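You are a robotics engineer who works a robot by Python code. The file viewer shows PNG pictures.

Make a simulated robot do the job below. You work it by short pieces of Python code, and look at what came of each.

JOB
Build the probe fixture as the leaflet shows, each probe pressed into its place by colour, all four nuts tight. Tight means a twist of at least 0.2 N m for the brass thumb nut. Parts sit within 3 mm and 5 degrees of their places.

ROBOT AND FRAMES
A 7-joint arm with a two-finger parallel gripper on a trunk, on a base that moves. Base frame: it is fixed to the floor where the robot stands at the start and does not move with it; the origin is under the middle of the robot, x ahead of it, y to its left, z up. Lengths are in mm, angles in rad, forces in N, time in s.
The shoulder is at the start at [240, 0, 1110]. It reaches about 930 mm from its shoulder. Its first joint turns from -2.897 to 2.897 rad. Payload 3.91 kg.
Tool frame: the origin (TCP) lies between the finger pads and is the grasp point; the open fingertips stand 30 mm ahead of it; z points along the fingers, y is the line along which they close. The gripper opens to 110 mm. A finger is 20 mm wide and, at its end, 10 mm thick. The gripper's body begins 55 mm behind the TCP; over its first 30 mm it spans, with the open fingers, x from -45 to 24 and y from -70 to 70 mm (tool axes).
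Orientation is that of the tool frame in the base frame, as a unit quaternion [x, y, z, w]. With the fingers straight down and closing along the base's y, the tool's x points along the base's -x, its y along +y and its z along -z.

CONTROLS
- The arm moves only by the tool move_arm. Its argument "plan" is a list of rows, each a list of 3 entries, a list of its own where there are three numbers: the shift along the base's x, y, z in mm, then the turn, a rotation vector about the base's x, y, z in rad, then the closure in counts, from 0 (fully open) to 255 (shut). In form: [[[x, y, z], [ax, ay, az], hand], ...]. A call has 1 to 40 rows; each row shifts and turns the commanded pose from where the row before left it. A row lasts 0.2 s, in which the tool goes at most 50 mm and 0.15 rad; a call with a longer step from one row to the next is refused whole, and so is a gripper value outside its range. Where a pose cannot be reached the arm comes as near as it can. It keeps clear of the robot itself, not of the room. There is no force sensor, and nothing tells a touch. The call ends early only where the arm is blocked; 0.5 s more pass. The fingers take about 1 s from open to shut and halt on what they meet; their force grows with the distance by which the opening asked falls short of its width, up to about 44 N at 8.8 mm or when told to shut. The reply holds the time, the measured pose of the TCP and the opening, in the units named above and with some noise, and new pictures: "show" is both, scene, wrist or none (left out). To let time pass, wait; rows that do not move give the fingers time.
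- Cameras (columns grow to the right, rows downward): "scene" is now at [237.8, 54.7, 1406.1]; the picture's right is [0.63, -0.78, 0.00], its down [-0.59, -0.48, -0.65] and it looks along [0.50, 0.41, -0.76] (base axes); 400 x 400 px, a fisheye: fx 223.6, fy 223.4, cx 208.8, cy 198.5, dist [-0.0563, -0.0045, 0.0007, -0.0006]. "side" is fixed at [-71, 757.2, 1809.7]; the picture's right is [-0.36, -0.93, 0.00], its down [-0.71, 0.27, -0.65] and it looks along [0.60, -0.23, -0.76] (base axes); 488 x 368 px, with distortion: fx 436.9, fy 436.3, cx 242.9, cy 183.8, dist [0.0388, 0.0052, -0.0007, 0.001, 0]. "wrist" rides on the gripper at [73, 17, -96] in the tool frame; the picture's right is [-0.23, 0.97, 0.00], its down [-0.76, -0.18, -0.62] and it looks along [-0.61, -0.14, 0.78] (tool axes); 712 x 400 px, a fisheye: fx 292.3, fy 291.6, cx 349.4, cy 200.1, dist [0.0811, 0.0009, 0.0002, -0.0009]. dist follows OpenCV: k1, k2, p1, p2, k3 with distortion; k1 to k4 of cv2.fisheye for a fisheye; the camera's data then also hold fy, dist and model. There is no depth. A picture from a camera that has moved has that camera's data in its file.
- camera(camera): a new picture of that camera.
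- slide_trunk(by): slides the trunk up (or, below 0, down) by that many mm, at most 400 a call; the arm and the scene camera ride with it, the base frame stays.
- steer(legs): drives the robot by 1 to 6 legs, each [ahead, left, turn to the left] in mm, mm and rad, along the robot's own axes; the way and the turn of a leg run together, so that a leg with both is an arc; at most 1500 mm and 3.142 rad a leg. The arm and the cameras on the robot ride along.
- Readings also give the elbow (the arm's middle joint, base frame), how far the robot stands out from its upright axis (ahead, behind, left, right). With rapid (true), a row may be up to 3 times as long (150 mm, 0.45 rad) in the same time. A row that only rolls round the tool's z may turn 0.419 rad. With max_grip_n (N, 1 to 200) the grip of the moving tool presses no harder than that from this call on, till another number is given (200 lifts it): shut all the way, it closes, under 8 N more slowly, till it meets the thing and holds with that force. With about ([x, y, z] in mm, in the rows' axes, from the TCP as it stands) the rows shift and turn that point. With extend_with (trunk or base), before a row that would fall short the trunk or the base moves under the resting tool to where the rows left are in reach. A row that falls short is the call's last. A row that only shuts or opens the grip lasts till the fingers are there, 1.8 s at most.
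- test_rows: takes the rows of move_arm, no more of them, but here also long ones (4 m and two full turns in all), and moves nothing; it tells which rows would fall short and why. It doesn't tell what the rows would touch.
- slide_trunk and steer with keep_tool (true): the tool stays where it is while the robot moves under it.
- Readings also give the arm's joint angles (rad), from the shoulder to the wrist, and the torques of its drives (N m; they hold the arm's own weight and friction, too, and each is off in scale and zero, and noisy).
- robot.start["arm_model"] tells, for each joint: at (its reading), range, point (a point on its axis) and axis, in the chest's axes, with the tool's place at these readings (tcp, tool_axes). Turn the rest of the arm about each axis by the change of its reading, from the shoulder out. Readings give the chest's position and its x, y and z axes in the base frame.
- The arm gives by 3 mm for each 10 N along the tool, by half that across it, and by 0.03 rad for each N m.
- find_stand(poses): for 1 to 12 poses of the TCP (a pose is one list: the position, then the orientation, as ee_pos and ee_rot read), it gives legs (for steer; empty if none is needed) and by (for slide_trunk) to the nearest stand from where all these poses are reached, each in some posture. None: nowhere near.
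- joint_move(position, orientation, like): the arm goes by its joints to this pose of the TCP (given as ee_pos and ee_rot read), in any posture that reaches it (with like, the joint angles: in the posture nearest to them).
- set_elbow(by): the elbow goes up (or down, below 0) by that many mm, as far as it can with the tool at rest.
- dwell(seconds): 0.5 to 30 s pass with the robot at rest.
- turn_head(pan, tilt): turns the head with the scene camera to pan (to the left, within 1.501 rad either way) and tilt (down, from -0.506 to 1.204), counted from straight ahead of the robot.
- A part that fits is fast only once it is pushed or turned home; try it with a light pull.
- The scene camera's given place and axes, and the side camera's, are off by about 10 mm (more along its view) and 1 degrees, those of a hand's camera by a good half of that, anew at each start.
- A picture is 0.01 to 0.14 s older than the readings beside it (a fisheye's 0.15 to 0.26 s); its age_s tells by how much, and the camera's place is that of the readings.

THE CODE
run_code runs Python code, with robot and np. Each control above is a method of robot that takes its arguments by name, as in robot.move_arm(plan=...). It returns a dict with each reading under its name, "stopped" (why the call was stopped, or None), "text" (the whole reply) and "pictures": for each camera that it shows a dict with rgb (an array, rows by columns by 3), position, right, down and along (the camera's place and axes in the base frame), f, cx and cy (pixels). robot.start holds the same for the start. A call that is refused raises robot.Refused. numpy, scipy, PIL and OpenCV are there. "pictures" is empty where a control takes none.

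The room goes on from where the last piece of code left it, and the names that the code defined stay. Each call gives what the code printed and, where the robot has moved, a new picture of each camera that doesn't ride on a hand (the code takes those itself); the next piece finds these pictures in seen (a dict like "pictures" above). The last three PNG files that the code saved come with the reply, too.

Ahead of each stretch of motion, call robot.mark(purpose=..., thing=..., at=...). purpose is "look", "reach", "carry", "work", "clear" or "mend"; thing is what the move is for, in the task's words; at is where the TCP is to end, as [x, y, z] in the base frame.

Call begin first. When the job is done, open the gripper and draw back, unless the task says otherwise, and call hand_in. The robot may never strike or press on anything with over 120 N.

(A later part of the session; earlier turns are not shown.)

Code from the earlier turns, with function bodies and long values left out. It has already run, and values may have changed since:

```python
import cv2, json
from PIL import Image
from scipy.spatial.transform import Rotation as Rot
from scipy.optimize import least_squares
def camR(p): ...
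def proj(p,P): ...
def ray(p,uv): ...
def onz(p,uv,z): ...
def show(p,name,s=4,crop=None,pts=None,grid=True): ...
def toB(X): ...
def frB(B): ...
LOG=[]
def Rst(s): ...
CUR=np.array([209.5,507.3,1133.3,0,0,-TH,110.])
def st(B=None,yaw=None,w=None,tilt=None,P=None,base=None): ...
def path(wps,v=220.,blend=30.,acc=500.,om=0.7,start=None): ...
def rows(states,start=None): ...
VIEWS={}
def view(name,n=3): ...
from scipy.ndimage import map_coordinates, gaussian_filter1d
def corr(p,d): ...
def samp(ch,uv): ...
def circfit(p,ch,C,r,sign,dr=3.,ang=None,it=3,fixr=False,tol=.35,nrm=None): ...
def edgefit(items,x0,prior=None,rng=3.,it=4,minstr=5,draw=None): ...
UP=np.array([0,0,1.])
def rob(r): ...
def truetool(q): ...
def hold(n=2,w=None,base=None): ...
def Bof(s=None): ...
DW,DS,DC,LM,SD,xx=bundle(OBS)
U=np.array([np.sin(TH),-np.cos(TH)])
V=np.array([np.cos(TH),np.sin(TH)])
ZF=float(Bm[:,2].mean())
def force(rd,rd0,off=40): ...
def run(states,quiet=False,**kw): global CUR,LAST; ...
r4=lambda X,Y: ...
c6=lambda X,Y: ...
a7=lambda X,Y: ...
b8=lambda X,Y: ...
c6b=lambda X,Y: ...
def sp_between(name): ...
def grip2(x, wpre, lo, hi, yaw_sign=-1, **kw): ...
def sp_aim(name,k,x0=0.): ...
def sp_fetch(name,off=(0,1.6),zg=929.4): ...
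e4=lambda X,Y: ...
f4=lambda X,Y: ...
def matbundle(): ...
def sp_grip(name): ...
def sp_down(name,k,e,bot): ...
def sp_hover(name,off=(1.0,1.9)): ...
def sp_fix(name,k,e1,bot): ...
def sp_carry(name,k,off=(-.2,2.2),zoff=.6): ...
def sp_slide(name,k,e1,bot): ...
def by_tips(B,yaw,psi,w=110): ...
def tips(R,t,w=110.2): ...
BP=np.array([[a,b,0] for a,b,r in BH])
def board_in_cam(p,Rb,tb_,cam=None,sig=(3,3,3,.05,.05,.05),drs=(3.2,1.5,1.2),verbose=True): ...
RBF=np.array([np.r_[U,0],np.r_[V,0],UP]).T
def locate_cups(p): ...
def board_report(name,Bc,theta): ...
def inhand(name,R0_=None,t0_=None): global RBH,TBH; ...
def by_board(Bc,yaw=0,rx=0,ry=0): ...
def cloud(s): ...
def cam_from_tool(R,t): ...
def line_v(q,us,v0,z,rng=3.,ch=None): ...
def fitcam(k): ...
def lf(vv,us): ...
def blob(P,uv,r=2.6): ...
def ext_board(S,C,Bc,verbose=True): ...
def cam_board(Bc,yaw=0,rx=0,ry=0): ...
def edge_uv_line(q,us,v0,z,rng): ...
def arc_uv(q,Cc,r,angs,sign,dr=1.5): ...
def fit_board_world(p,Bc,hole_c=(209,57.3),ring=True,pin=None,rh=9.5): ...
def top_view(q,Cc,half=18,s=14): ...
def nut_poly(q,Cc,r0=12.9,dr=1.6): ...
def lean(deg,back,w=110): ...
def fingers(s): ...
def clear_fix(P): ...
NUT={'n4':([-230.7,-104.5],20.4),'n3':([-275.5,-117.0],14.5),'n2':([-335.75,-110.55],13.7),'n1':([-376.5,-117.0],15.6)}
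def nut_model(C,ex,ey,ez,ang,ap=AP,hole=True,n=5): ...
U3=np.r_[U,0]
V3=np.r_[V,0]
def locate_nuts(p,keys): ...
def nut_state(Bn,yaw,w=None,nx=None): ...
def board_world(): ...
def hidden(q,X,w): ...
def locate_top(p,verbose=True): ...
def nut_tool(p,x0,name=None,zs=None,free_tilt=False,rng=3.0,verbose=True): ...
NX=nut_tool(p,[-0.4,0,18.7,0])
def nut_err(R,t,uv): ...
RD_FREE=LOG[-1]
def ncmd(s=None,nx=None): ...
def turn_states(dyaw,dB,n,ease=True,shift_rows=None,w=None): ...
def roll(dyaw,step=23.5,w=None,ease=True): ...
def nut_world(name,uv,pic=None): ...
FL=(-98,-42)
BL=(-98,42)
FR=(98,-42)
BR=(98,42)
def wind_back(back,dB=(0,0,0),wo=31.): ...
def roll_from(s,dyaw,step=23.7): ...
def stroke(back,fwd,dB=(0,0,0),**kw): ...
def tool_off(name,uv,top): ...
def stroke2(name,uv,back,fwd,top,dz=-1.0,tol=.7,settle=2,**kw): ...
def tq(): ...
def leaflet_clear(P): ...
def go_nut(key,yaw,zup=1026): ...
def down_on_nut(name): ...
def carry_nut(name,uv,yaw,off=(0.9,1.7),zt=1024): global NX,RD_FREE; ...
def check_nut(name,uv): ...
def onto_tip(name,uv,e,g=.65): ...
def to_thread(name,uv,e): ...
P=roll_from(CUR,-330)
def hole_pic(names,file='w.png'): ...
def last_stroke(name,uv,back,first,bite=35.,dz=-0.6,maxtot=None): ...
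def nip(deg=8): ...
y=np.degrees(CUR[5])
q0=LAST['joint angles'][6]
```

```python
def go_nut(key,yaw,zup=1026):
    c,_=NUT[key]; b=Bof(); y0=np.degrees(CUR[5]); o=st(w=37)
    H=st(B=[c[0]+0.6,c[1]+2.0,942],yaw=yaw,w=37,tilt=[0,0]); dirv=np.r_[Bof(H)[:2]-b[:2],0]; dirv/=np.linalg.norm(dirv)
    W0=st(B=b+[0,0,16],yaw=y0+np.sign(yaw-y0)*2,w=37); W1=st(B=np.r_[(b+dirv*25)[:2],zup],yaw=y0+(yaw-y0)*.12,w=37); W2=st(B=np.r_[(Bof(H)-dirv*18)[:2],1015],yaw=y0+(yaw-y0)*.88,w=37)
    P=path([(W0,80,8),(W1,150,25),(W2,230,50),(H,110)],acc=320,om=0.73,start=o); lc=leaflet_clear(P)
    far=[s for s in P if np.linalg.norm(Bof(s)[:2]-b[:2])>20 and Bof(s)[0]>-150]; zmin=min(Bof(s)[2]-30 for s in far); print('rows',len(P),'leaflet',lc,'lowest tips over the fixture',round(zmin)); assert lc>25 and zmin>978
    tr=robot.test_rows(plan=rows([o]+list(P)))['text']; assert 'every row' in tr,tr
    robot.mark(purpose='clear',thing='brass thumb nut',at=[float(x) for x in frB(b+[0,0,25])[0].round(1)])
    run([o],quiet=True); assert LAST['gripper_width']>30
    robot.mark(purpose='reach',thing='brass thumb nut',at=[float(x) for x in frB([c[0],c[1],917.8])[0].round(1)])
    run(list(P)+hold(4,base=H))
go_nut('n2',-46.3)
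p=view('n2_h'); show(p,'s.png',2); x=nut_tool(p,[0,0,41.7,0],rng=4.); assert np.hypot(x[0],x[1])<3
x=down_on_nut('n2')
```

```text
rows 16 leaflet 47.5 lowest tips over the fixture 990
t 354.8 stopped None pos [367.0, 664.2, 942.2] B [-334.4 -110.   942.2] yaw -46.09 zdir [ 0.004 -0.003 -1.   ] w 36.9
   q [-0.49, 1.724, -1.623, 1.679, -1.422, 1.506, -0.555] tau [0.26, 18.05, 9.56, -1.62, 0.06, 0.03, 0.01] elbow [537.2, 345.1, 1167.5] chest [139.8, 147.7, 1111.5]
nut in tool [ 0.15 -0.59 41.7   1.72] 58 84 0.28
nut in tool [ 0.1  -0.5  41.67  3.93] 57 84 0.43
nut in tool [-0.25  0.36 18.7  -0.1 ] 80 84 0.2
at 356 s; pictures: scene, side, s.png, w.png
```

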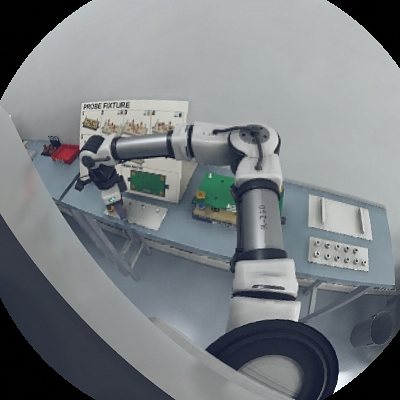

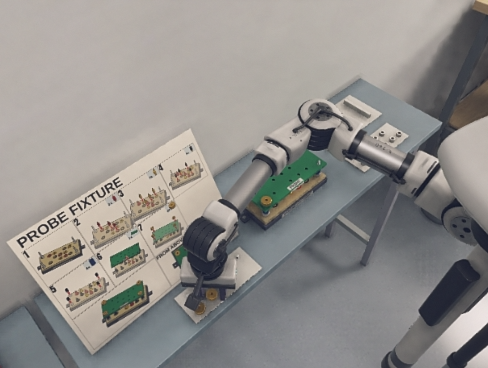

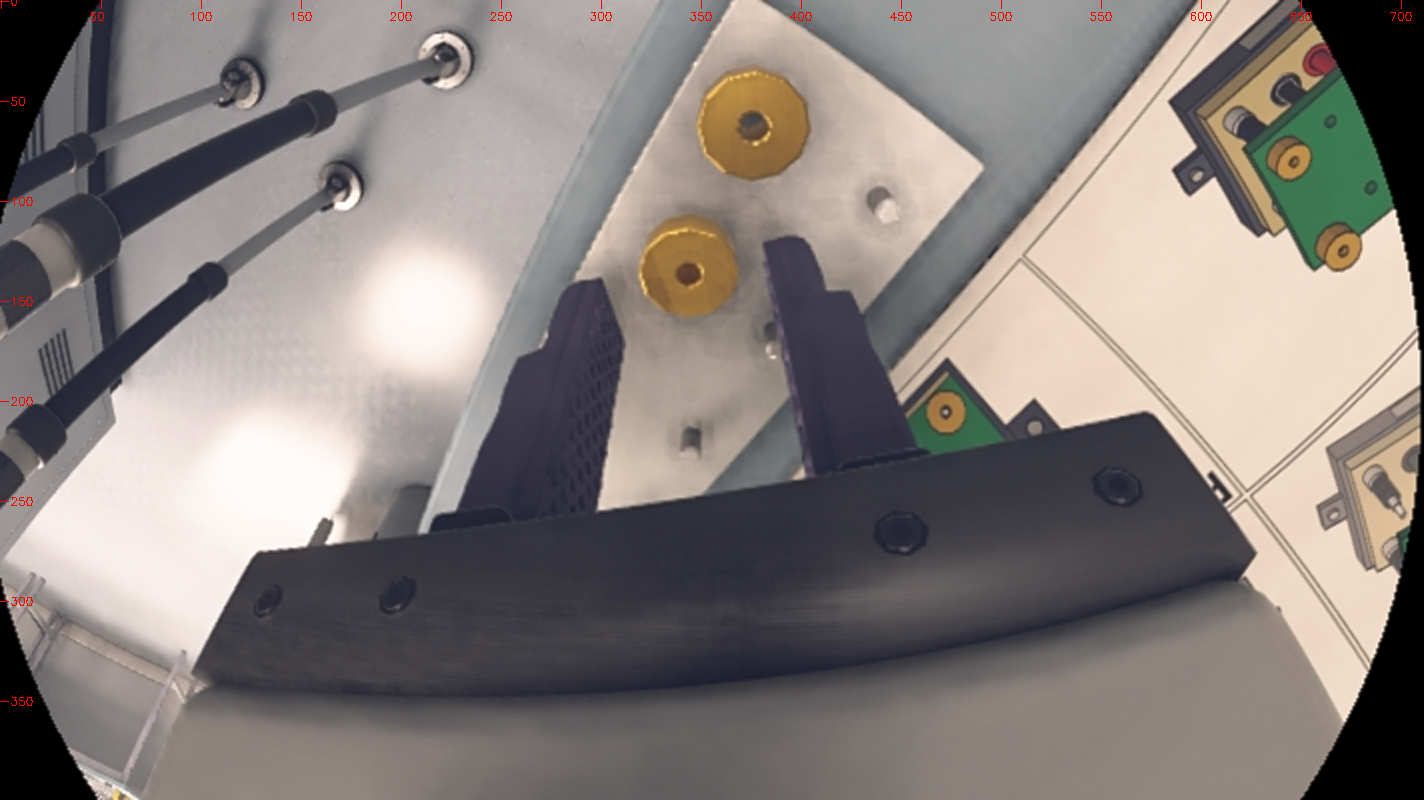

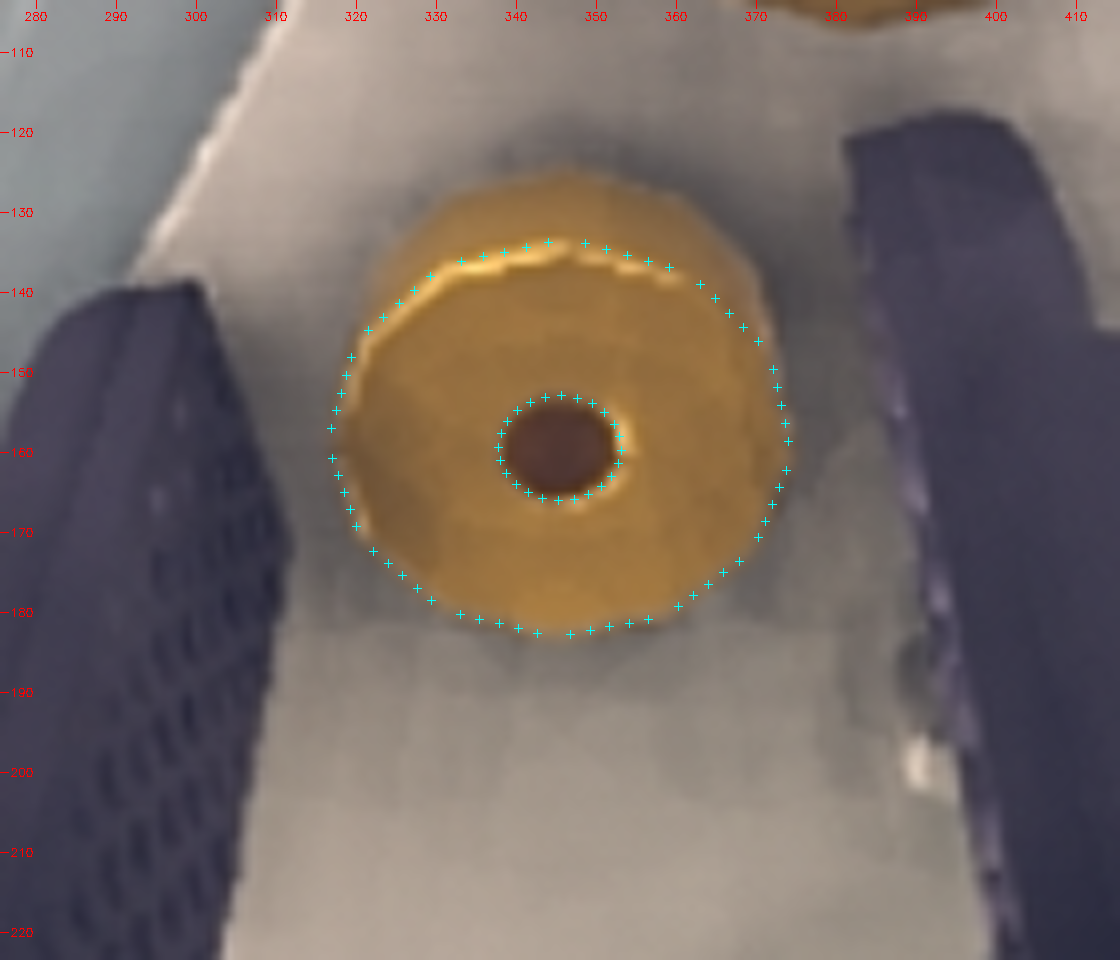

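```python
e=carry_nut('n2',FR,42,off=(0.1,2.6))
```

```text
grip 25.3
nut in tool [-0.3  -0.13 18.7   1.18] 63 70 0.25
rows 17 clear 5.8 59.3
t 361.6 stopped None pos [589.1, 285.2, 1002.7] B [  99.8  -43.  1002.7] yaw 42.56 zdir [-0.003  0.001 -1.   ] w 25.3
   q [0.724, 1.614, -1.309, 2.204, -1.375, 1.752, -2.756] tau [0.01, 14.41, 8.68, -1.9, 0.1, 0.06, 0.01] elbow [531.9, -64.8, 1134.2] chest [138.7, 148.1, 1109.5]
[5.934, -0.175]
nut in tool [-0.52 -0.13 18.7   0.19] 53 70 0.36
top: holes 0 edge pts 0 cost 0.0 tool-cmd [-0.13 -2.86 -1.27] rot [-0.06  0.15  0.64] sd [1.5 1.5 1.5]
nut bottom [ -0.27  -0.13 970.03]
at 362 s; pictures: scene, side, w.png
```

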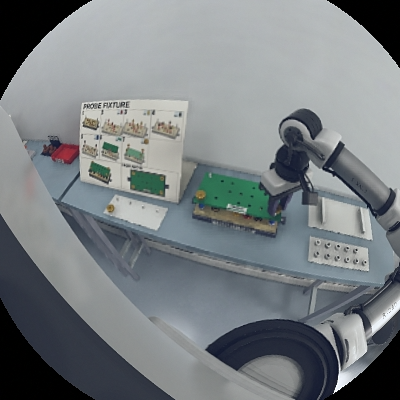

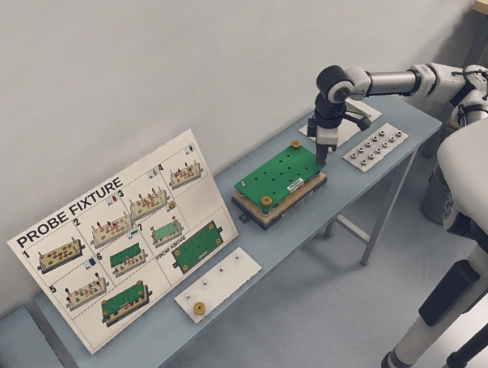

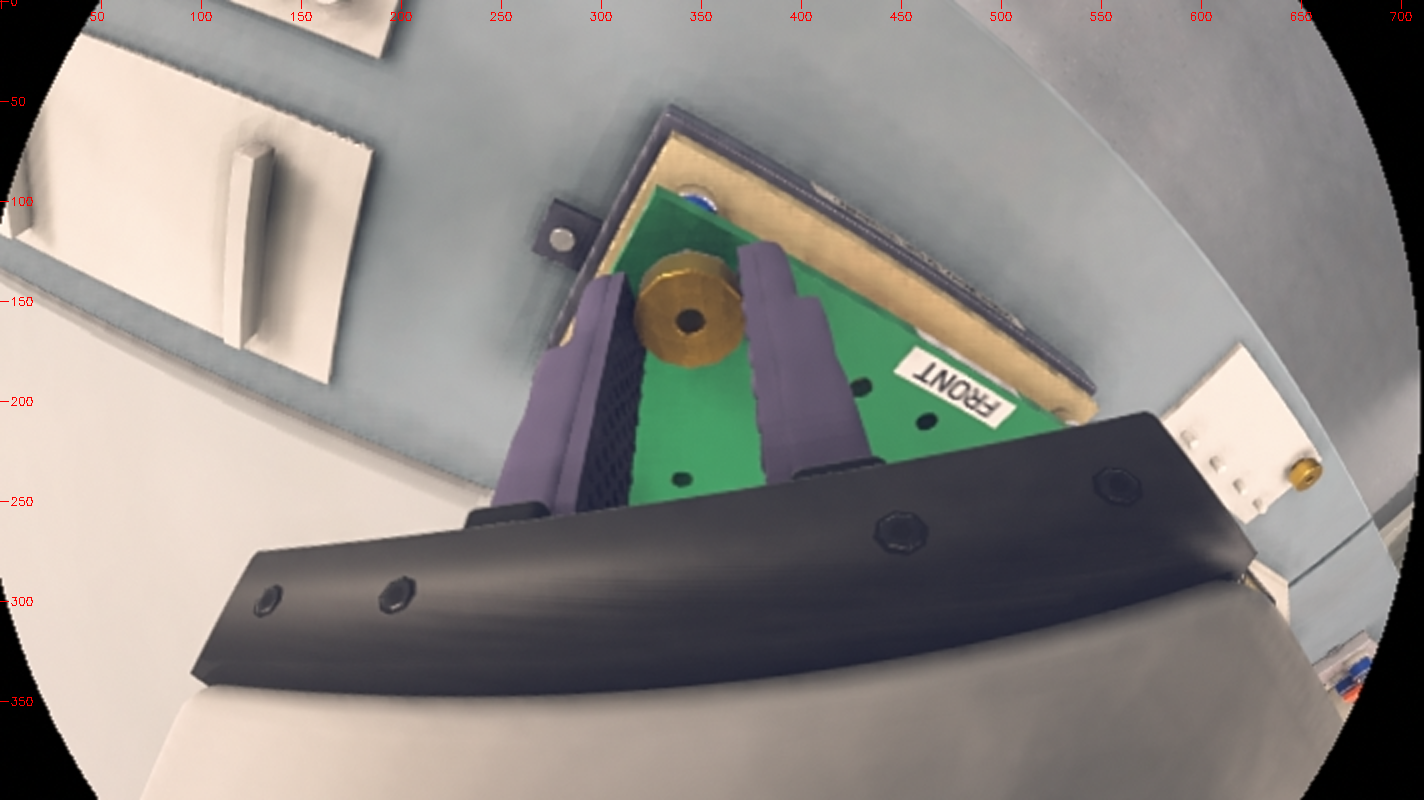

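```python
def hidden(q,X,w,m=0.):
    R,t=truetool(q); c=R.T@(q['position']-t); P=(np.atleast_2d(X)-t)@R; ok=np.ones(len(P),bool)
    for s_ in np.linspace(.1,.995,160):
        Y=c+(P-c)*s_; ay=np.abs(Y[:,1])
        ok&=~((np.abs(Y[:,0])<11.5+m)&(ay>w/2-1-m)&(ay<w/2+np.where(Y[:,2]>5,12,17)+m)&(Y[:,2]<31.5)&(Y[:,2]>-60))
        ok&=~((np.hypot(Y[:,0],Y[:,1])<15.5+m)&(Y[:,2]>16)&(Y[:,2]<34))
        ok&=~((Y[:,0]<26+m)&(ay<75)&(Y[:,2]<-52))
        Z=toB(Y@R.T+t)
        for u,v in(FL,BL,FR,BR): ok&=~((np.hypot(Z[:,0]-u,Z[:,1]-v)<15+m)&(Z[:,2]>958)&(Z[:,2]<971))
    return ~ok
# the label's outline from two well-located pictures
for k in('n3_s','n4_t1'):
    q=VIEWS[k]['fit']
    def lab(x):
        P=[[u,x[2],954.2] for u in np.linspace(x[0]+3,x[1]-3,12)]+[[u,x[3],954.2] for u in np.linspace(x[0]+3,x[1]-3,12)]+[[x[0],v,954.2] for v in np.linspace(x[2]+2,x[3]-2,6)]+[[x[1],v,954.2] for v in np.linspace(x[2]+2,x[3]-2,6)]
        T=np.array([U3]*24+[V3]*12); return frB(P),T,T
    print(toB(onz(q,np.array([[548.5,33.],[604,78],[594,93],[538,49.5]]),954.2)).round(1) if k=='n3_s' else '')
q=VIEWS['n3_s']['fit']; c4=toB(onz(q,np.array([[548.5,33.],[604,78],[594,93],[538,49.5]]),954.2))
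x0=[c4[:,0].min(),c4[:,0].max(),c4[:,1].min(),c4[:,1].max()]
for k in('n3_s','n3_s2','n4_t1','n4_t3'):
    q=VIEWS[k]['fit']; x,inf=edgefit([(q,lab)],x0,rng=2.,minstr=25); print(k,x.round(2),inf['n'],inf['med'])
```

```text
[[ 24.9 -52.7 954.2]
 [-25.  -53.1 954.2]
 [-25.  -42.3 954.2]
 [ 25.3 -42.5 954.2]]

n3_s [-24.92  25.38 -53.23 -42.04] 36 0.02
n3_s2 [-24.96  25.4  -53.22 -42.02] 36 0.03
n4_t1 [-24.53  25.7  -53.12 -41.94] 36 0.09
n4_t3 [-24.53  25.72 -53.07 -41.93] 36 0.09
at 362 s; pictures: none, as the robot has not moved
```

```python
LB=[-24.75,25.55,-53.15,-41.98]
def locate_top(p,verbose=True):
    """true camera against the seated board (holes, edges, label)"""
    q0=corr({k:v for k,v in p.items() if k!='fit'},DW); Rb,tb=board_world(); w=p['rd']['gripper_width']; q=q0; d=np.zeros(6)
    Hs=np.array(BP)[:11]@Rb.T+tb; g=p['rgb'].astype(np.float32); green=g[...,1]-0.75*g[...,0]
    E=np.array([[x,sy*56,0] for sy in(1,-1) for x in np.arange(-112,113,4.)]+[[sx*116,y,0] for sx in(1,-1) for y in np.arange(-52,53,4.)])
    N=np.array([[0,sy,0] for sy in(1,-1) for x in np.arange(-112,113,4.)]+[[sx,0,0] for sx in(1,-1) for y in np.arange(-52,53,4.)])@Rb.T; E=E@Rb.T+tb
    face=((q0['position']-E)*N).sum(1); E[face>0,2]-=8; keep=np.abs(face)>3; E=E[keep];N=N[keep]; sg=np.full(len(E),-1.)
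    L=frB([[u,v,954.2] for v in LB[2:] for u in np.linspace(-22,22,10)]+[[u,v,954.2] for u in LB[:2] for v in np.linspace(-51,-44,4)]); LN=np.array([-V3]*10+[V3]*10+[-U3]*4+[U3]*4)
    for dr in(3.0,1.5,1.1):
        ob=[]
        for X in Hs:
            uv=proj(q,X)[0]
            if not(20<uv[0]<690 and 9<uv[1]<390) or hidden(q,X,w,1.5)[0]: continue
            f=circfit(q,green,X,3.75,1,dr=dr)
            if f and f['n']>=50 and abs(f['r']-3.75)<.5: ob.append((X,f['uv']))
        X=np.array([o[0] for o in ob]).reshape(-1,3); uv=np.array([o[1] for o in ob]).reshape(-1,2); EU=[];EE=[];EN=[]
        for E_,N_,im,th,dr_ in((E,N,green,6,dr),(L,LN,g[...,0],20,min(dr,2.))):
            e=proj(q,E_); m=~hidden(q,E_,w)&(e[:,0]>45)&(e[:,0]<665)&(e[:,1]>6)&(e[:,1]<390)
            if not m.any(): continue
            ss=np.arange(-dr_,dr_,.04); U_=proj(q,(E_[m][:,None]+N_[m][:,None]*ss[None,:,None]).reshape(-1,3)).reshape(m.sum(),len(ss),2)
            gg=-gaussian_filter1d(samp(im,U_),8,axis=1,order=1,mode='nearest')*25; j=gg.argmax(1); ok=(j>2)&(j<len(ss)-3)&(gg.max(1)>th)
            EU+=list(U_[np.arange(len(j)),j][ok]); EE+=list(E_[m][ok]); EN+=list(N_[m][ok])
        eu,Ee,Ne=np.array(EU),np.array(EE),np.array(EN)
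        def f(d):
            c=corr(q0,d); r=[d/[1.5,1.5,1.5,.002,.002,.002]]
            if len(X): r.append(rob(((proj(c,X)-uv)/.12).ravel()))
            if len(eu):
                v=ray(c,eu); Y=c['position']+v*((Ee[:,2]-c['position'][2])/v[:,2])[:,None]; r.append(rob(((Y-Ee)*Ne).sum(1)/.2)*.35)
            return np.concatenate(r)
        s=least_squares(f,d); d=s.x; q=corr(q0,d)
    p['fit']=q; q['rgb']=p['rgb']; p['epts']=Ee; R,t=truetool(q); sd=np.sqrt(np.diag(np.linalg.inv(s.jac.T@s.jac)))
    if verbose: print('top: holes',len(X),'edge pts',len(eu),'cost',round(s.cost,1),'tool-cmd',(toB(t)-toB(p['cmd'][:3]))[0].round(2),'rot',np.degrees(RBF.T@(Rot.from_matrix(R)*Rst(p['cmd']).inv()).as_rotvec()).round(2),'sd',sd[:3].round(2))
    return q,R,t
for k,uv in(('n3_s3',BR),('n4_t1',FL),('n2_s',FR)):
    q,R,t=locate_top(VIEWS[k]); e=nut_err(R,t,uv)
show(q,'w.png',5,crop=(280,70,550,260),pts=proj(q,np.vstack([VIEWS['n2_s']['epts'],frB([[60,32,954.1],[60.45,-31.6,954.1],[30.45,0.4,954.1],[30.45,-31.6,954.1],[0.45,-31.6,954.1]])])))
```

```text
top: holes 8 edge pts 70 cost 7.4 tool-cmd [-0.14 -2.41 -0.24] rot [ 0.02 -0.31 -0.02] sd [0.12 0.24 0.17]
nut bottom [  0.     0.05 957.93]
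top: holes 11 edge pts 126 cost 15.0 tool-cmd [-0.95 -2.   -1.28] rot [-0.21 -0.14 -0.14] sd [0.14 0.17 0.16]
nut bottom [ -0.24   0.04 962.28]
top: holes 0 edge pts 60 cost 3.7 tool-cmd [ 0.89 -3.63 -0.63] rot [-0.08  0.17  0.56] sd [0.38 0.39 0.57]
nut bottom [  0.74  -0.92 970.67]
at 362 s; pictures: w.png
```

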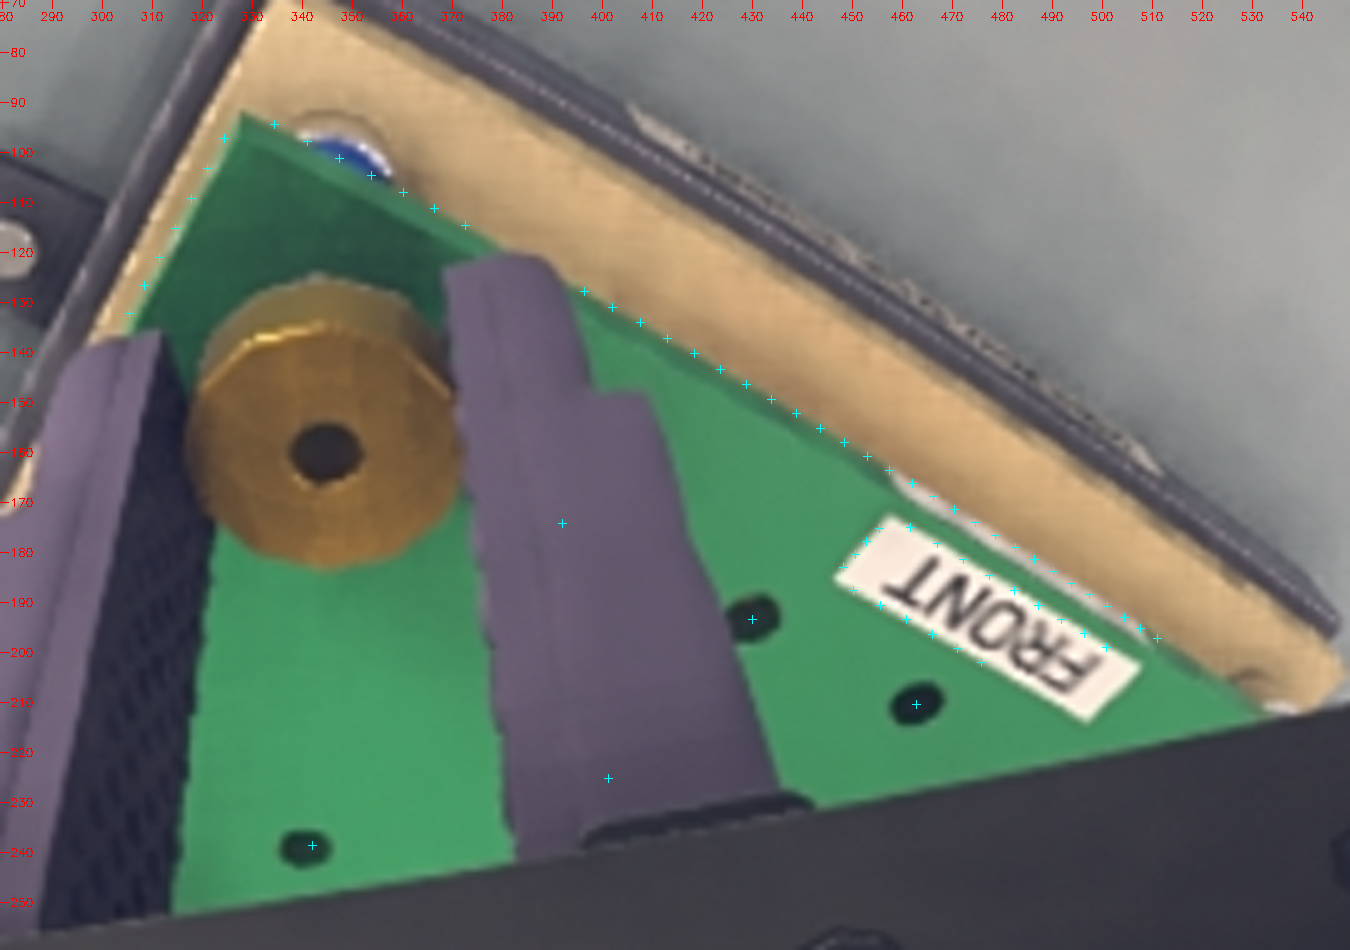

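```python
def hidden(q,X,w,m=0.):
    R,t=truetool(q); c=R.T@(q['position']-t); P=(np.atleast_2d(X)-t)@R; ok=np.ones(len(P),bool)
    for s_ in np.linspace(.1,.995,160):
        Y=c+(P-c)*s_; ay=np.abs(Y[:,1])
        ok&=~((np.abs(Y[:,0])<11.+m)&(ay>w/2-.5-m)&(ay<w/2+np.where(Y[:,2]>5,11.5,16)+m)&(Y[:,2]<31.5)&(Y[:,2]>-60))
        ok&=~((np.hypot(Y[:,0],Y[:,1])<15.5+m)&(Y[:,2]>16)&(Y[:,2]<34))
        Z=toB(Y@R.T+t)
        for u,v in(FL,BL,FR,BR): ok&=~((np.hypot(Z[:,0]-u,Z[:,1]-v)<15+m)&(Z[:,2]>958)&(Z[:,2]<971))
    e=proj(q,np.atleast_2d(X)); ok&=e[:,1]<np.interp(e[:,0],[60,95,128,300,450,575,630,680],[400,335,274,255,232,205,270,400])-4-2*m
    return ~ok
q,R,t=locate_top(VIEWS['n2_s']); e=nut_err(R,t,FR)
e,F=onto_tip('n2_s2',FR,e,g=.55)
```

```text
top: holes 2 edge pts 76 cost 8.6 tool-cmd [ 0.28 -3.19 -1.69] rot [-0.17  0.24  0.52] sd [0.37 0.37 0.23]
nut bottom [  0.09  -0.52 969.61]
nut bottom [  0.41   0.73 964.4 ]
   force [ 0.09 -0.24  0.64  0.03] tool-cmd [ 0.63 -2.21 -0.59] in hand [-0.37 -0.11 18.7   1.14] w 25.3
at 363 s; pictures: scene, side
```

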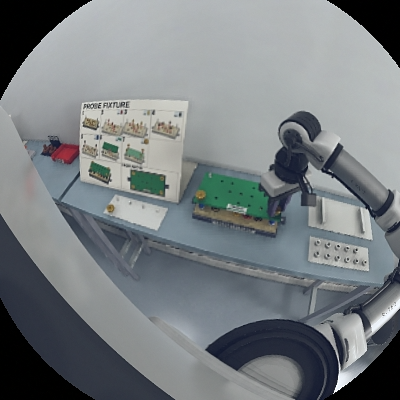

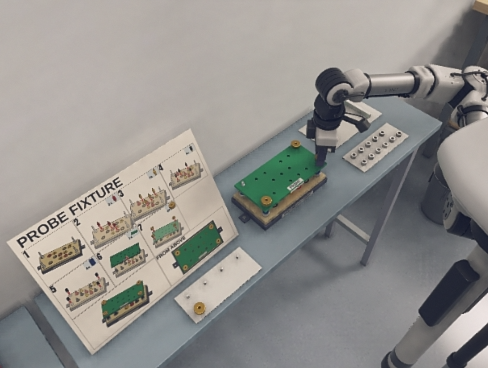

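```python
G0=st(B=Bof()+[-.25,-.45,-.2]); G=st(B=Bof(G0)+[0,0,-2.])
run([G0,st(B=Bof(G0)+[0,0,-1.]),G]+hold(2,base=G),quiet=True); e,F=check_nut('n2_s3',FR)
```

```text
nut bottom [  0.03  -0.57 962.43]
   force [0.11 0.21 1.01 0.02] tool-cmd [ 0.42 -3.12 -0.36] in hand [-0.43 -0.13 18.7   0.91] w 25.3
at 364 s; pictures: scene, side
```

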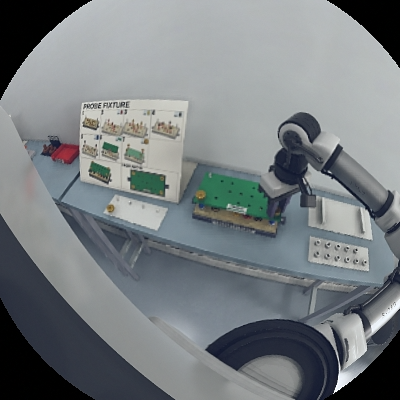

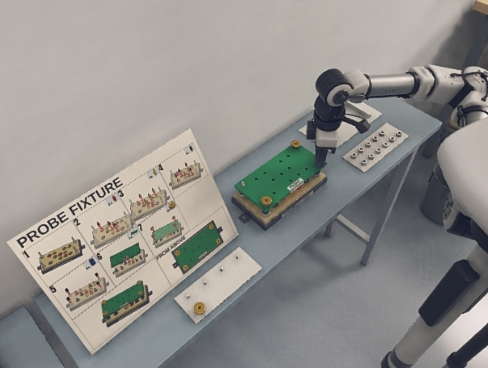

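```python
e,F=to_thread('n2_s4',FR,e*[.5,.5,1])
assert 956.3<e[2]<958.8
robot.mark(purpose='work',thing='brass thumb nut',at=[float(x) for x in CUR[:3].round(1)])
P=roll_from(CUR,-330); run(P+hold(2,base=P[-1])); print(force(LOG[-1],RD_FREE,30))
n=nut_world('n2_t1',FR,'w.png')
```

```text
nut bottom [  0.55  -0.12 958.9 ]
   force [0.38 0.97 5.27 0.07] tool-cmd [ 0.96 -2.75  1.84] in hand [-0.3  -0.07 18.7   0.36] w 25.3
Traceback (most recent call last):
  File "code142", line 3, in <module>
    assert 956.3<e[2]<958.8
           ^^^^^^^^^^^^^^^^
AssertionError
at 365 s; pictures: scene, side
```

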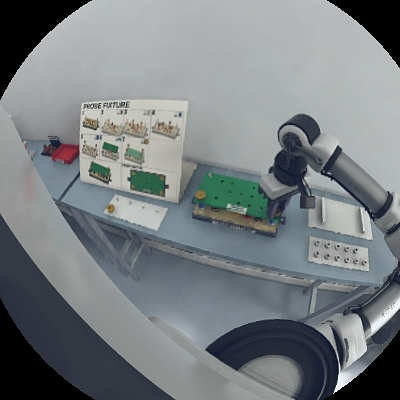

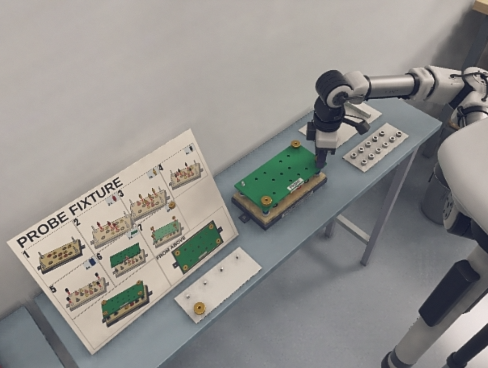

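```python
robot.mark(purpose='work',thing='brass thumb nut',at=[float(x) for x in CUR[:3].round(1)])
P=roll_from(CUR,-330); run(P+hold(2,base=P[-1])); print(force(LOG[-1],RD_FREE,30))
n=nut_world('n2_t1',FR,'w.png')
```

```text
t 368.4 stopped None pos [590.1, 286.0, 991.2] B [ 99.4 -41.8 991.2] yaw 72.37 zdir [ 0.002 -0.001 -1.   ] w 25.3
   q [0.78, 1.965, -1.511, 2.211, -1.218, 1.384, 2.913] tau [0.16, 12.6, 7.34, -2.56, 0.12, -0.12, 0.04] elbow [500.5, -61.5, 1249.0] chest [140.5, 148.3, 1109.3]
[ 0.47 -0.99  5.13 -0.03]
top: holes 1 edge pts 33 cost 3.2 tool-cmd [ 1.79 -3.24  2.17] rot [ 0.05 -0.02  0.33] sd [0.33 0.34 0.38]
n2_t1 nut top 971.65 gap 2.75 flats at 27.1, to pads 14.7 side 0.04 56 69 0.34 | stud in tool [-1.91 -0.42 21.08] w 25.3 tau7 0.04
at 368 s; pictures: scene, side, w.png
```

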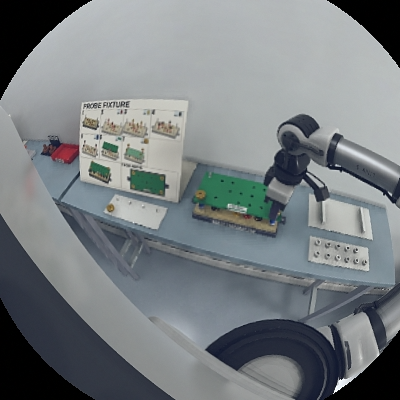

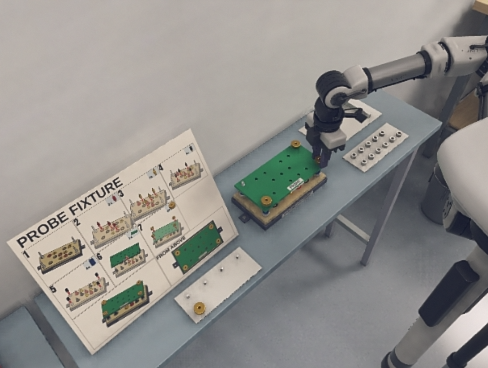

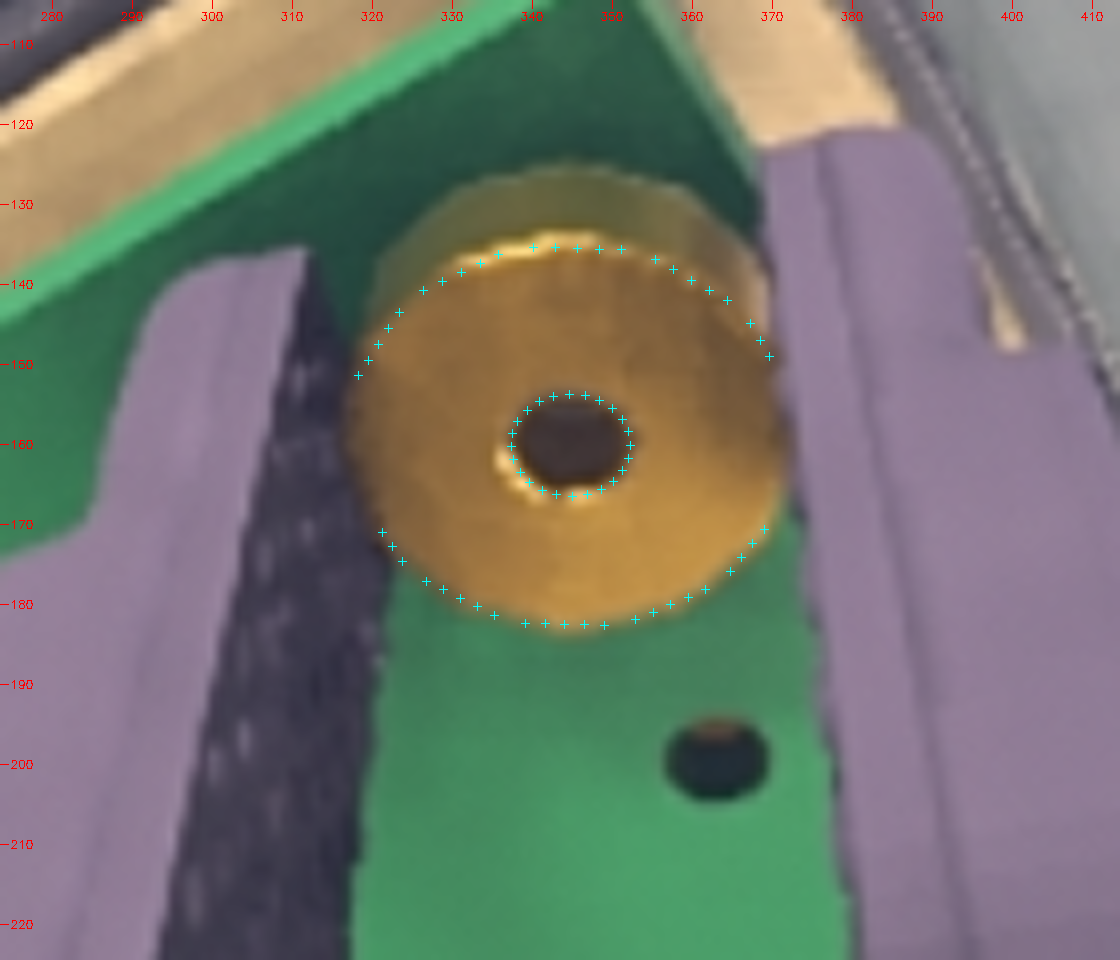

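```python
p=view('n2_t1b',10); q,R,t=locate_top(p); x=nut_tool(p,NX); e=nut_err(R,t,FR)
show(q,'w.png',2,pts=proj(q,np.vstack([p['epts'],np.array(BP)[:11]@board_world()[0].T+board_world()[1]])))
ks=['n4_s2','n4_t2','n4_t3b','n3_s2','n3_s3','n3_t1','n2_s','n2_s3','n2_s4','n2_t1b']
ims=[]
for k in ks:
    im=cv2.resize(VIEWS[k]['rgb'][115:195,305:385],None,fx=3.6,fy=3.6,interpolation=cv2.INTER_CUBIC); cv2.putText(im,k,(5,20),0,.6,(255,255,255),1); ims.append(im)
Image.fromarray(np.vstack([np.hstack(ims[:5]),np.hstack(ims[5:])])).save('s.png')
for k in ks:
    pp=VIEWS[k]; qq,RR,tt=locate_top(pp,False); print(k,'tool z',toB(tt)[0].round(2),'cmd',Bof(pp['cmd']).round(2),'ee',toB(pp['rd']['ee_pos'])[0].round(1),'tilt',np.degrees(np.array([RR[:2,2]@U,RR[:2,2]@V])).round(2),nut_tool(pp,[-.4,0,18.7,0],verbose=False).round(2),pp['rd']['gripper_width'])
```

```text
top: holes 1 edge pts 33 cost 3.4 tool-cmd [ 1.78 -3.24  2.16] rot [ 0.05 -0.02  0.33] sd [0.33 0.34 0.38]
nut in tool [-0.24  0.09 18.7   2.35] 62 70 0.2
nut bottom [  1.24  -0.68 959.22]
n4_s2 tool z [ -98.37  -41.28 1000.25] cmd [ -97.01  -40.25 1001.16] ee [-96.9 -41.2 998.8] tilt [ 0.2  -0.09] [-0.45 -0.29 18.7  -0.65] 24.1
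n4_t2 tool z [-97.71 -41.94 993.27] cmd [-97.15 -40.33 993.86] ee [-97.4 -42.8 992.3] tilt [ 0.04 -0.21] [-0.54 -0.29 18.7  -1.96] 24.1
n4_t3b tool z [-98.05 -42.05 991.12] cmd [-97.25 -40.53 990.86] ee [-97.4 -41.5 990.2] tilt [ 0.09 -0.24] [-0.82 -0.26 18.7  -4.1 ] 23.2
n3_s2 tool z [ 97.64  41.86 996.16] cmd [ 98.03  44.08 997.82] ee [ 99.2  41.4 994.7] tilt [ 0.23 -0.01] [-0.42 -0.22 18.7   0.14] 24.3
n3_s3 tool z [ 98.03  41.5  991.3 ] cmd [ 98.14  43.94 991.67] ee [ 98.6  42.6 990.2] tilt [0.23 0.05] [-0.83 -0.3  18.7  -4.86] 23.4
n3_t1 tool z [ 98.75  41.82 989.99] cmd [ 98.14  43.94 991.67] ee [ 99.4  41.3 988.9] tilt [0.22 0.11] [-0.9  -0.27 18.7  -3.68] 23.3
n2_s tool z [  98.49  -42.9  1003.11] cmd [  98.2   -39.71 1004.8 ] ee [  99.8  -43.  1002.7] tilt [-0.24 -0.17] [-0.51 -0.13 18.7  -0.04] 25.3
n2_s3 tool z [ 98.33 -42.99 995.93] cmd [ 97.9  -39.87 996.29] ee [ 98.9 -41.1 994.9] tilt [-0.08 -0.08] [-0.42 -0.14 18.7   0.84] 25.3
n2_s4 tool z [ 98.86 -42.51 992.4 ] cmd [ 97.9  -39.76 990.56] ee [ 98.2 -41.4 990.9] tilt [-0.1  -0.14] [-0.3  -0.07 18.7   0.18] 25.3
n2_t1b tool z [ 99.68 -42.99 992.72] cmd [ 97.9  -39.76 990.56] ee [ 99.4 -41.8 991.2] tilt [0.02 0.05] [-0.24  0.09 18.7   2.34] 25.3
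at 368 s; pictures: w.png, s.png
```

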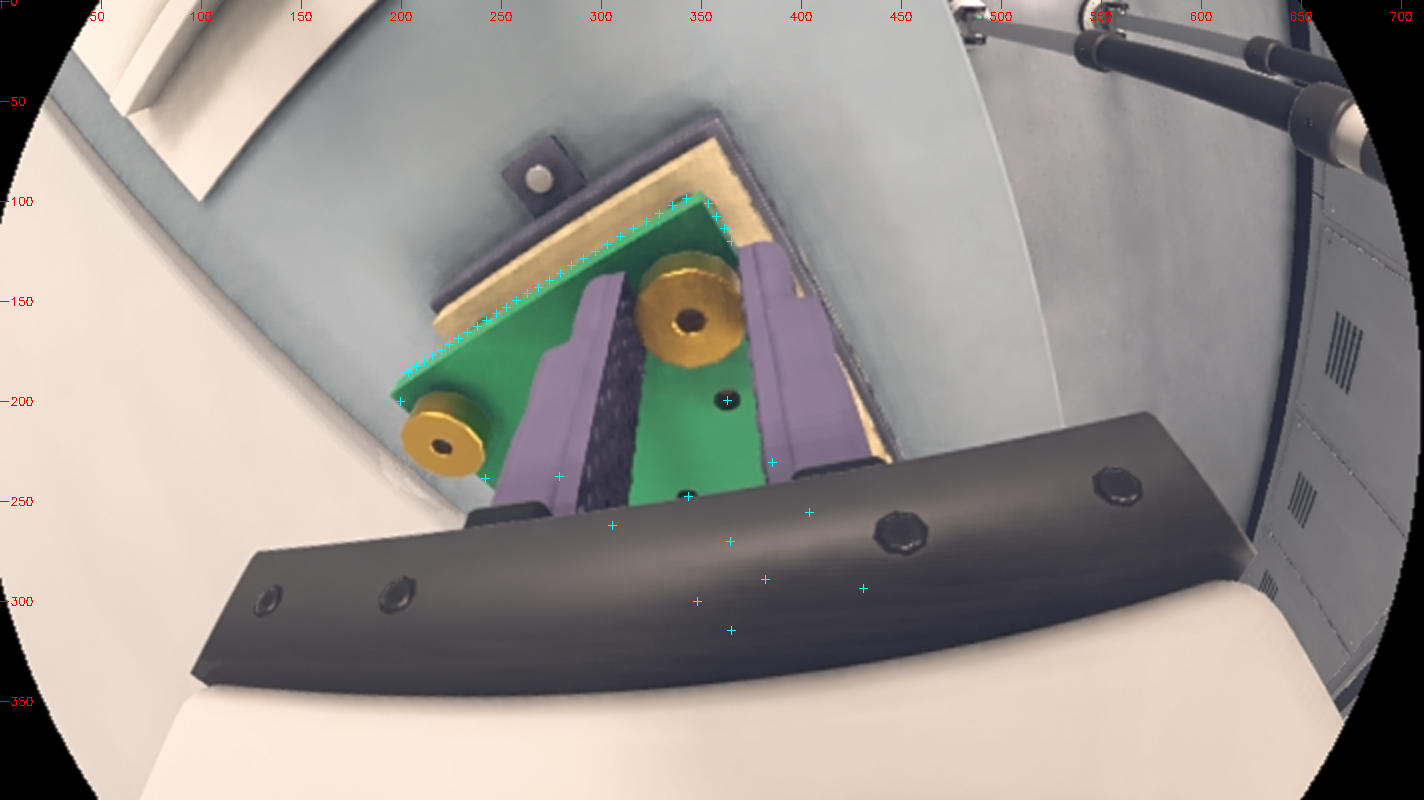

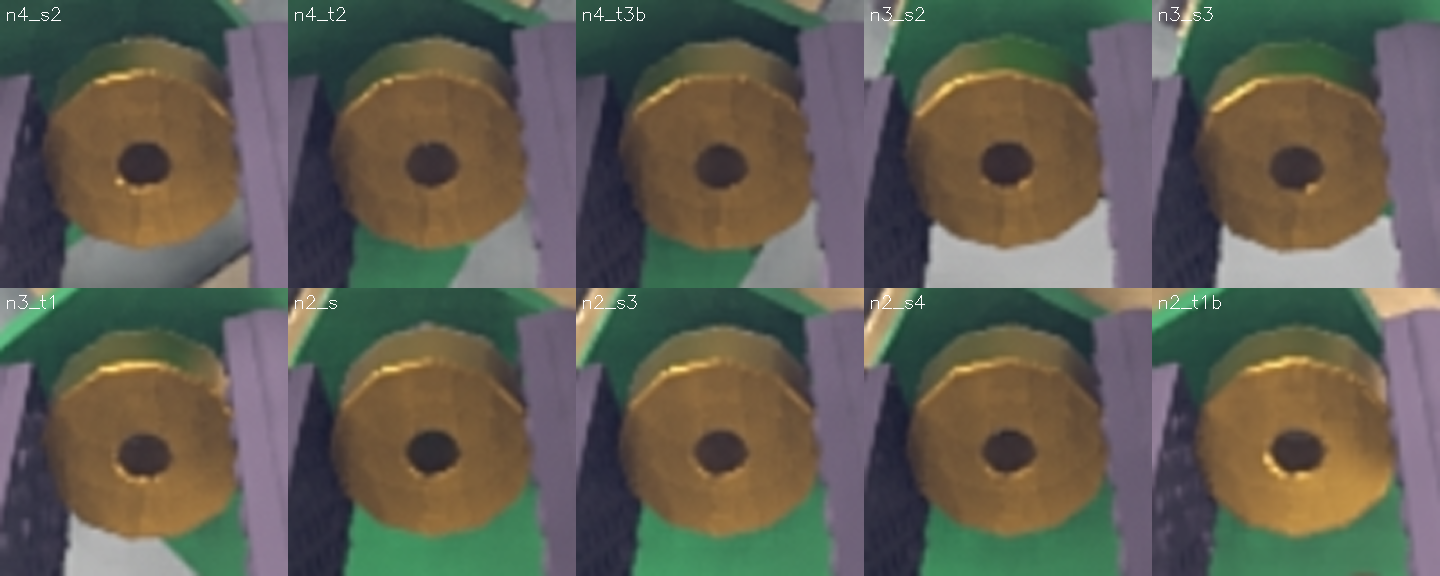

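```python
def locate_more(k,nuts=(),verbose=True):
    p=VIEWS[k]; q1,R,t=locate_top(p,False); q0=corr({a:b for a,b in p.items() if a!='fit'},DW); w=p['rd']['gripper_width']
    Rb,tb=board_world(); P=[];T=[]
    def add(pts,tn): P.extend(frB(pts)); T.extend([tn]*len(pts))
    add([[u,-148.7-np.radians(.14)*u,880] for u in np.arange(-60,200,8.)],U3); add([[u,-60,ZF] for u in np.arange(-110,116,5.)],U3); add([[120,v,ZF] for v in np.arange(-56,57,4.)],V3)
    add([[u,60,ZF] for u in np.arange(-110,116,5.)],U3); add([[-120,v,ZF] for v in np.arange(-56,57,4.)],V3)
    P=np.array(P);T=np.array(T); c=toB(q1['position'])[0]; b=toB(P); at=c+(b-c)*((950-c[2])/(b[:,2]-c[2]))[:,None]; m=~((np.abs(at[:,0])<119.5)&(np.abs(at[:,1])<59.5))
    P=P[m];T=T[m]
    E=p['epts']; Eb=toB(E); TE=np.where(((np.abs(np.abs(Eb[:,0]-.45)-116)<.1)|(np.abs(Eb[:,0]-LB[0])<.01)|(np.abs(Eb[:,0]-LB[1])<.01))[:,None],V3,U3); P=np.vstack([P,E]);T=np.vstack([T,TE])
    a=np.linspace(0,2*np.pi,14,endpoint=False); ring=np.c_[np.cos(a),np.sin(a),0*a]; tan=np.c_[-np.sin(a),np.cos(a),0*a]
    for X in np.array(BP)[:11]@Rb.T+tb: P=np.vstack([P,X+3.75*ring]);T=np.vstack([T,tan])
    e=proj(q1,P); m=~hidden(q1,P,w)&(e[:,0]>45)&(e[:,0]<665)&(e[:,1]>6)&(e[:,1]<390); P=P[m];T=T[m]
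    for uv,ang in nuts:
        a_,b_,_=nut_model(frB([uv[0],uv[1],968.95])[0],U3,V3,UP,np.radians(ang),n=3); P=np.vstack([P,a_]);T=np.vstack([T,b_])
    c0=q1['position']
    def fun(x):
        Rr=Rot.from_rotvec(x[3:]*1e-3); return Rr.inv().apply(P-c0-(U3*x[0]+V3*x[1]+UP*x[2]))+c0,T,T
    x,inf=edgefit([(q1,fun)],np.zeros(6),prior=[3,3,3,2,2,2],rng=2.)
    q=dict(q1); q['position']=c0+U3*x[0]+V3*x[1]+UP*x[2]; q['right'],q['down'],q['along']=Rot.from_rotvec(x[3:]*1e-3).apply(camR(q1)); R,t=truetool(q)
    if verbose: print(k,'shift',x.round(2),inf['n'],inf['of'],inf['med'],'tool',toB(t)[0].round(2))
    return q,R,t,inf
for k in('n3_s3','n3_t1','n3_t4'): locate_more(k)
for k in('n2_s','n2_s3','n2_s4'): q,R,t,inf=locate_more(k); nut_err(R,t,FR)
q,R,t,inf=locate_more('n2_t1b',[(BR,22.)]); nut_err(R,t,FR)
show(q,'w.png',4,crop=(180,40,520,290),pts=inf['uv'][0])
hole_pic(['n4_t3b','n4_t5','n3_s3','n3_t1','n2_s3','n2_s4','n2_t1b'],'s.png'); im=np.array(Image.open('s.png')).astype(float); Image.fromarray(np.clip((im-35)*4,0,255).astype(np.uint8)).save('s.png')
```

```text
n3_s3 shift [ 0.33 -0.2  -0.34  2.69 -0.61  0.11] 237 249 0.1 tool [ 98.14  41.44 991.11]
n3_t1 shift [ 1.82 -0.05 -1.77 11.44  6.94 -2.67] 153 190 0.22 tool [ 99.45  41.7  988.8 ]
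n3_t4 shift [ 1.15 -0.4  -1.35  8.88  3.07 -2.4 ] 161 188 0.19 tool [ 98.89  41.87 987.34]
n2_s shift [-0.1  -0.68 -0.37  1.95 -2.68 -2.65] 180 194 0.19 tool [  98.47  -43.19 1002.96]
nut bottom [  0.04  -0.71 969.46]
n2_s3 shift [-0.51  0.21 -1.    1.5   0.24 -0.63] 159 170 0.12 tool [ 97.72 -42.73 995.  ]
nut bottom [ -0.63  -0.3  961.5 ]
n2_s4 shift [ 0.13 -0.19 -1.55  6.26 -1.63 -0.09] 144 154 0.11 tool [ 98.51 -42.34 991.25]
nut bottom [  0.02   0.18 957.75]
n2_t1b shift [ -5.2    0.93   0.4  -34.85 -13.55   4.52] 135 173 0.31 tool [ 97.9  -42.34 991.02]
nut bottom [  0.71  -0.04 957.53]
at 368 s; pictures: w.png, s.png
```

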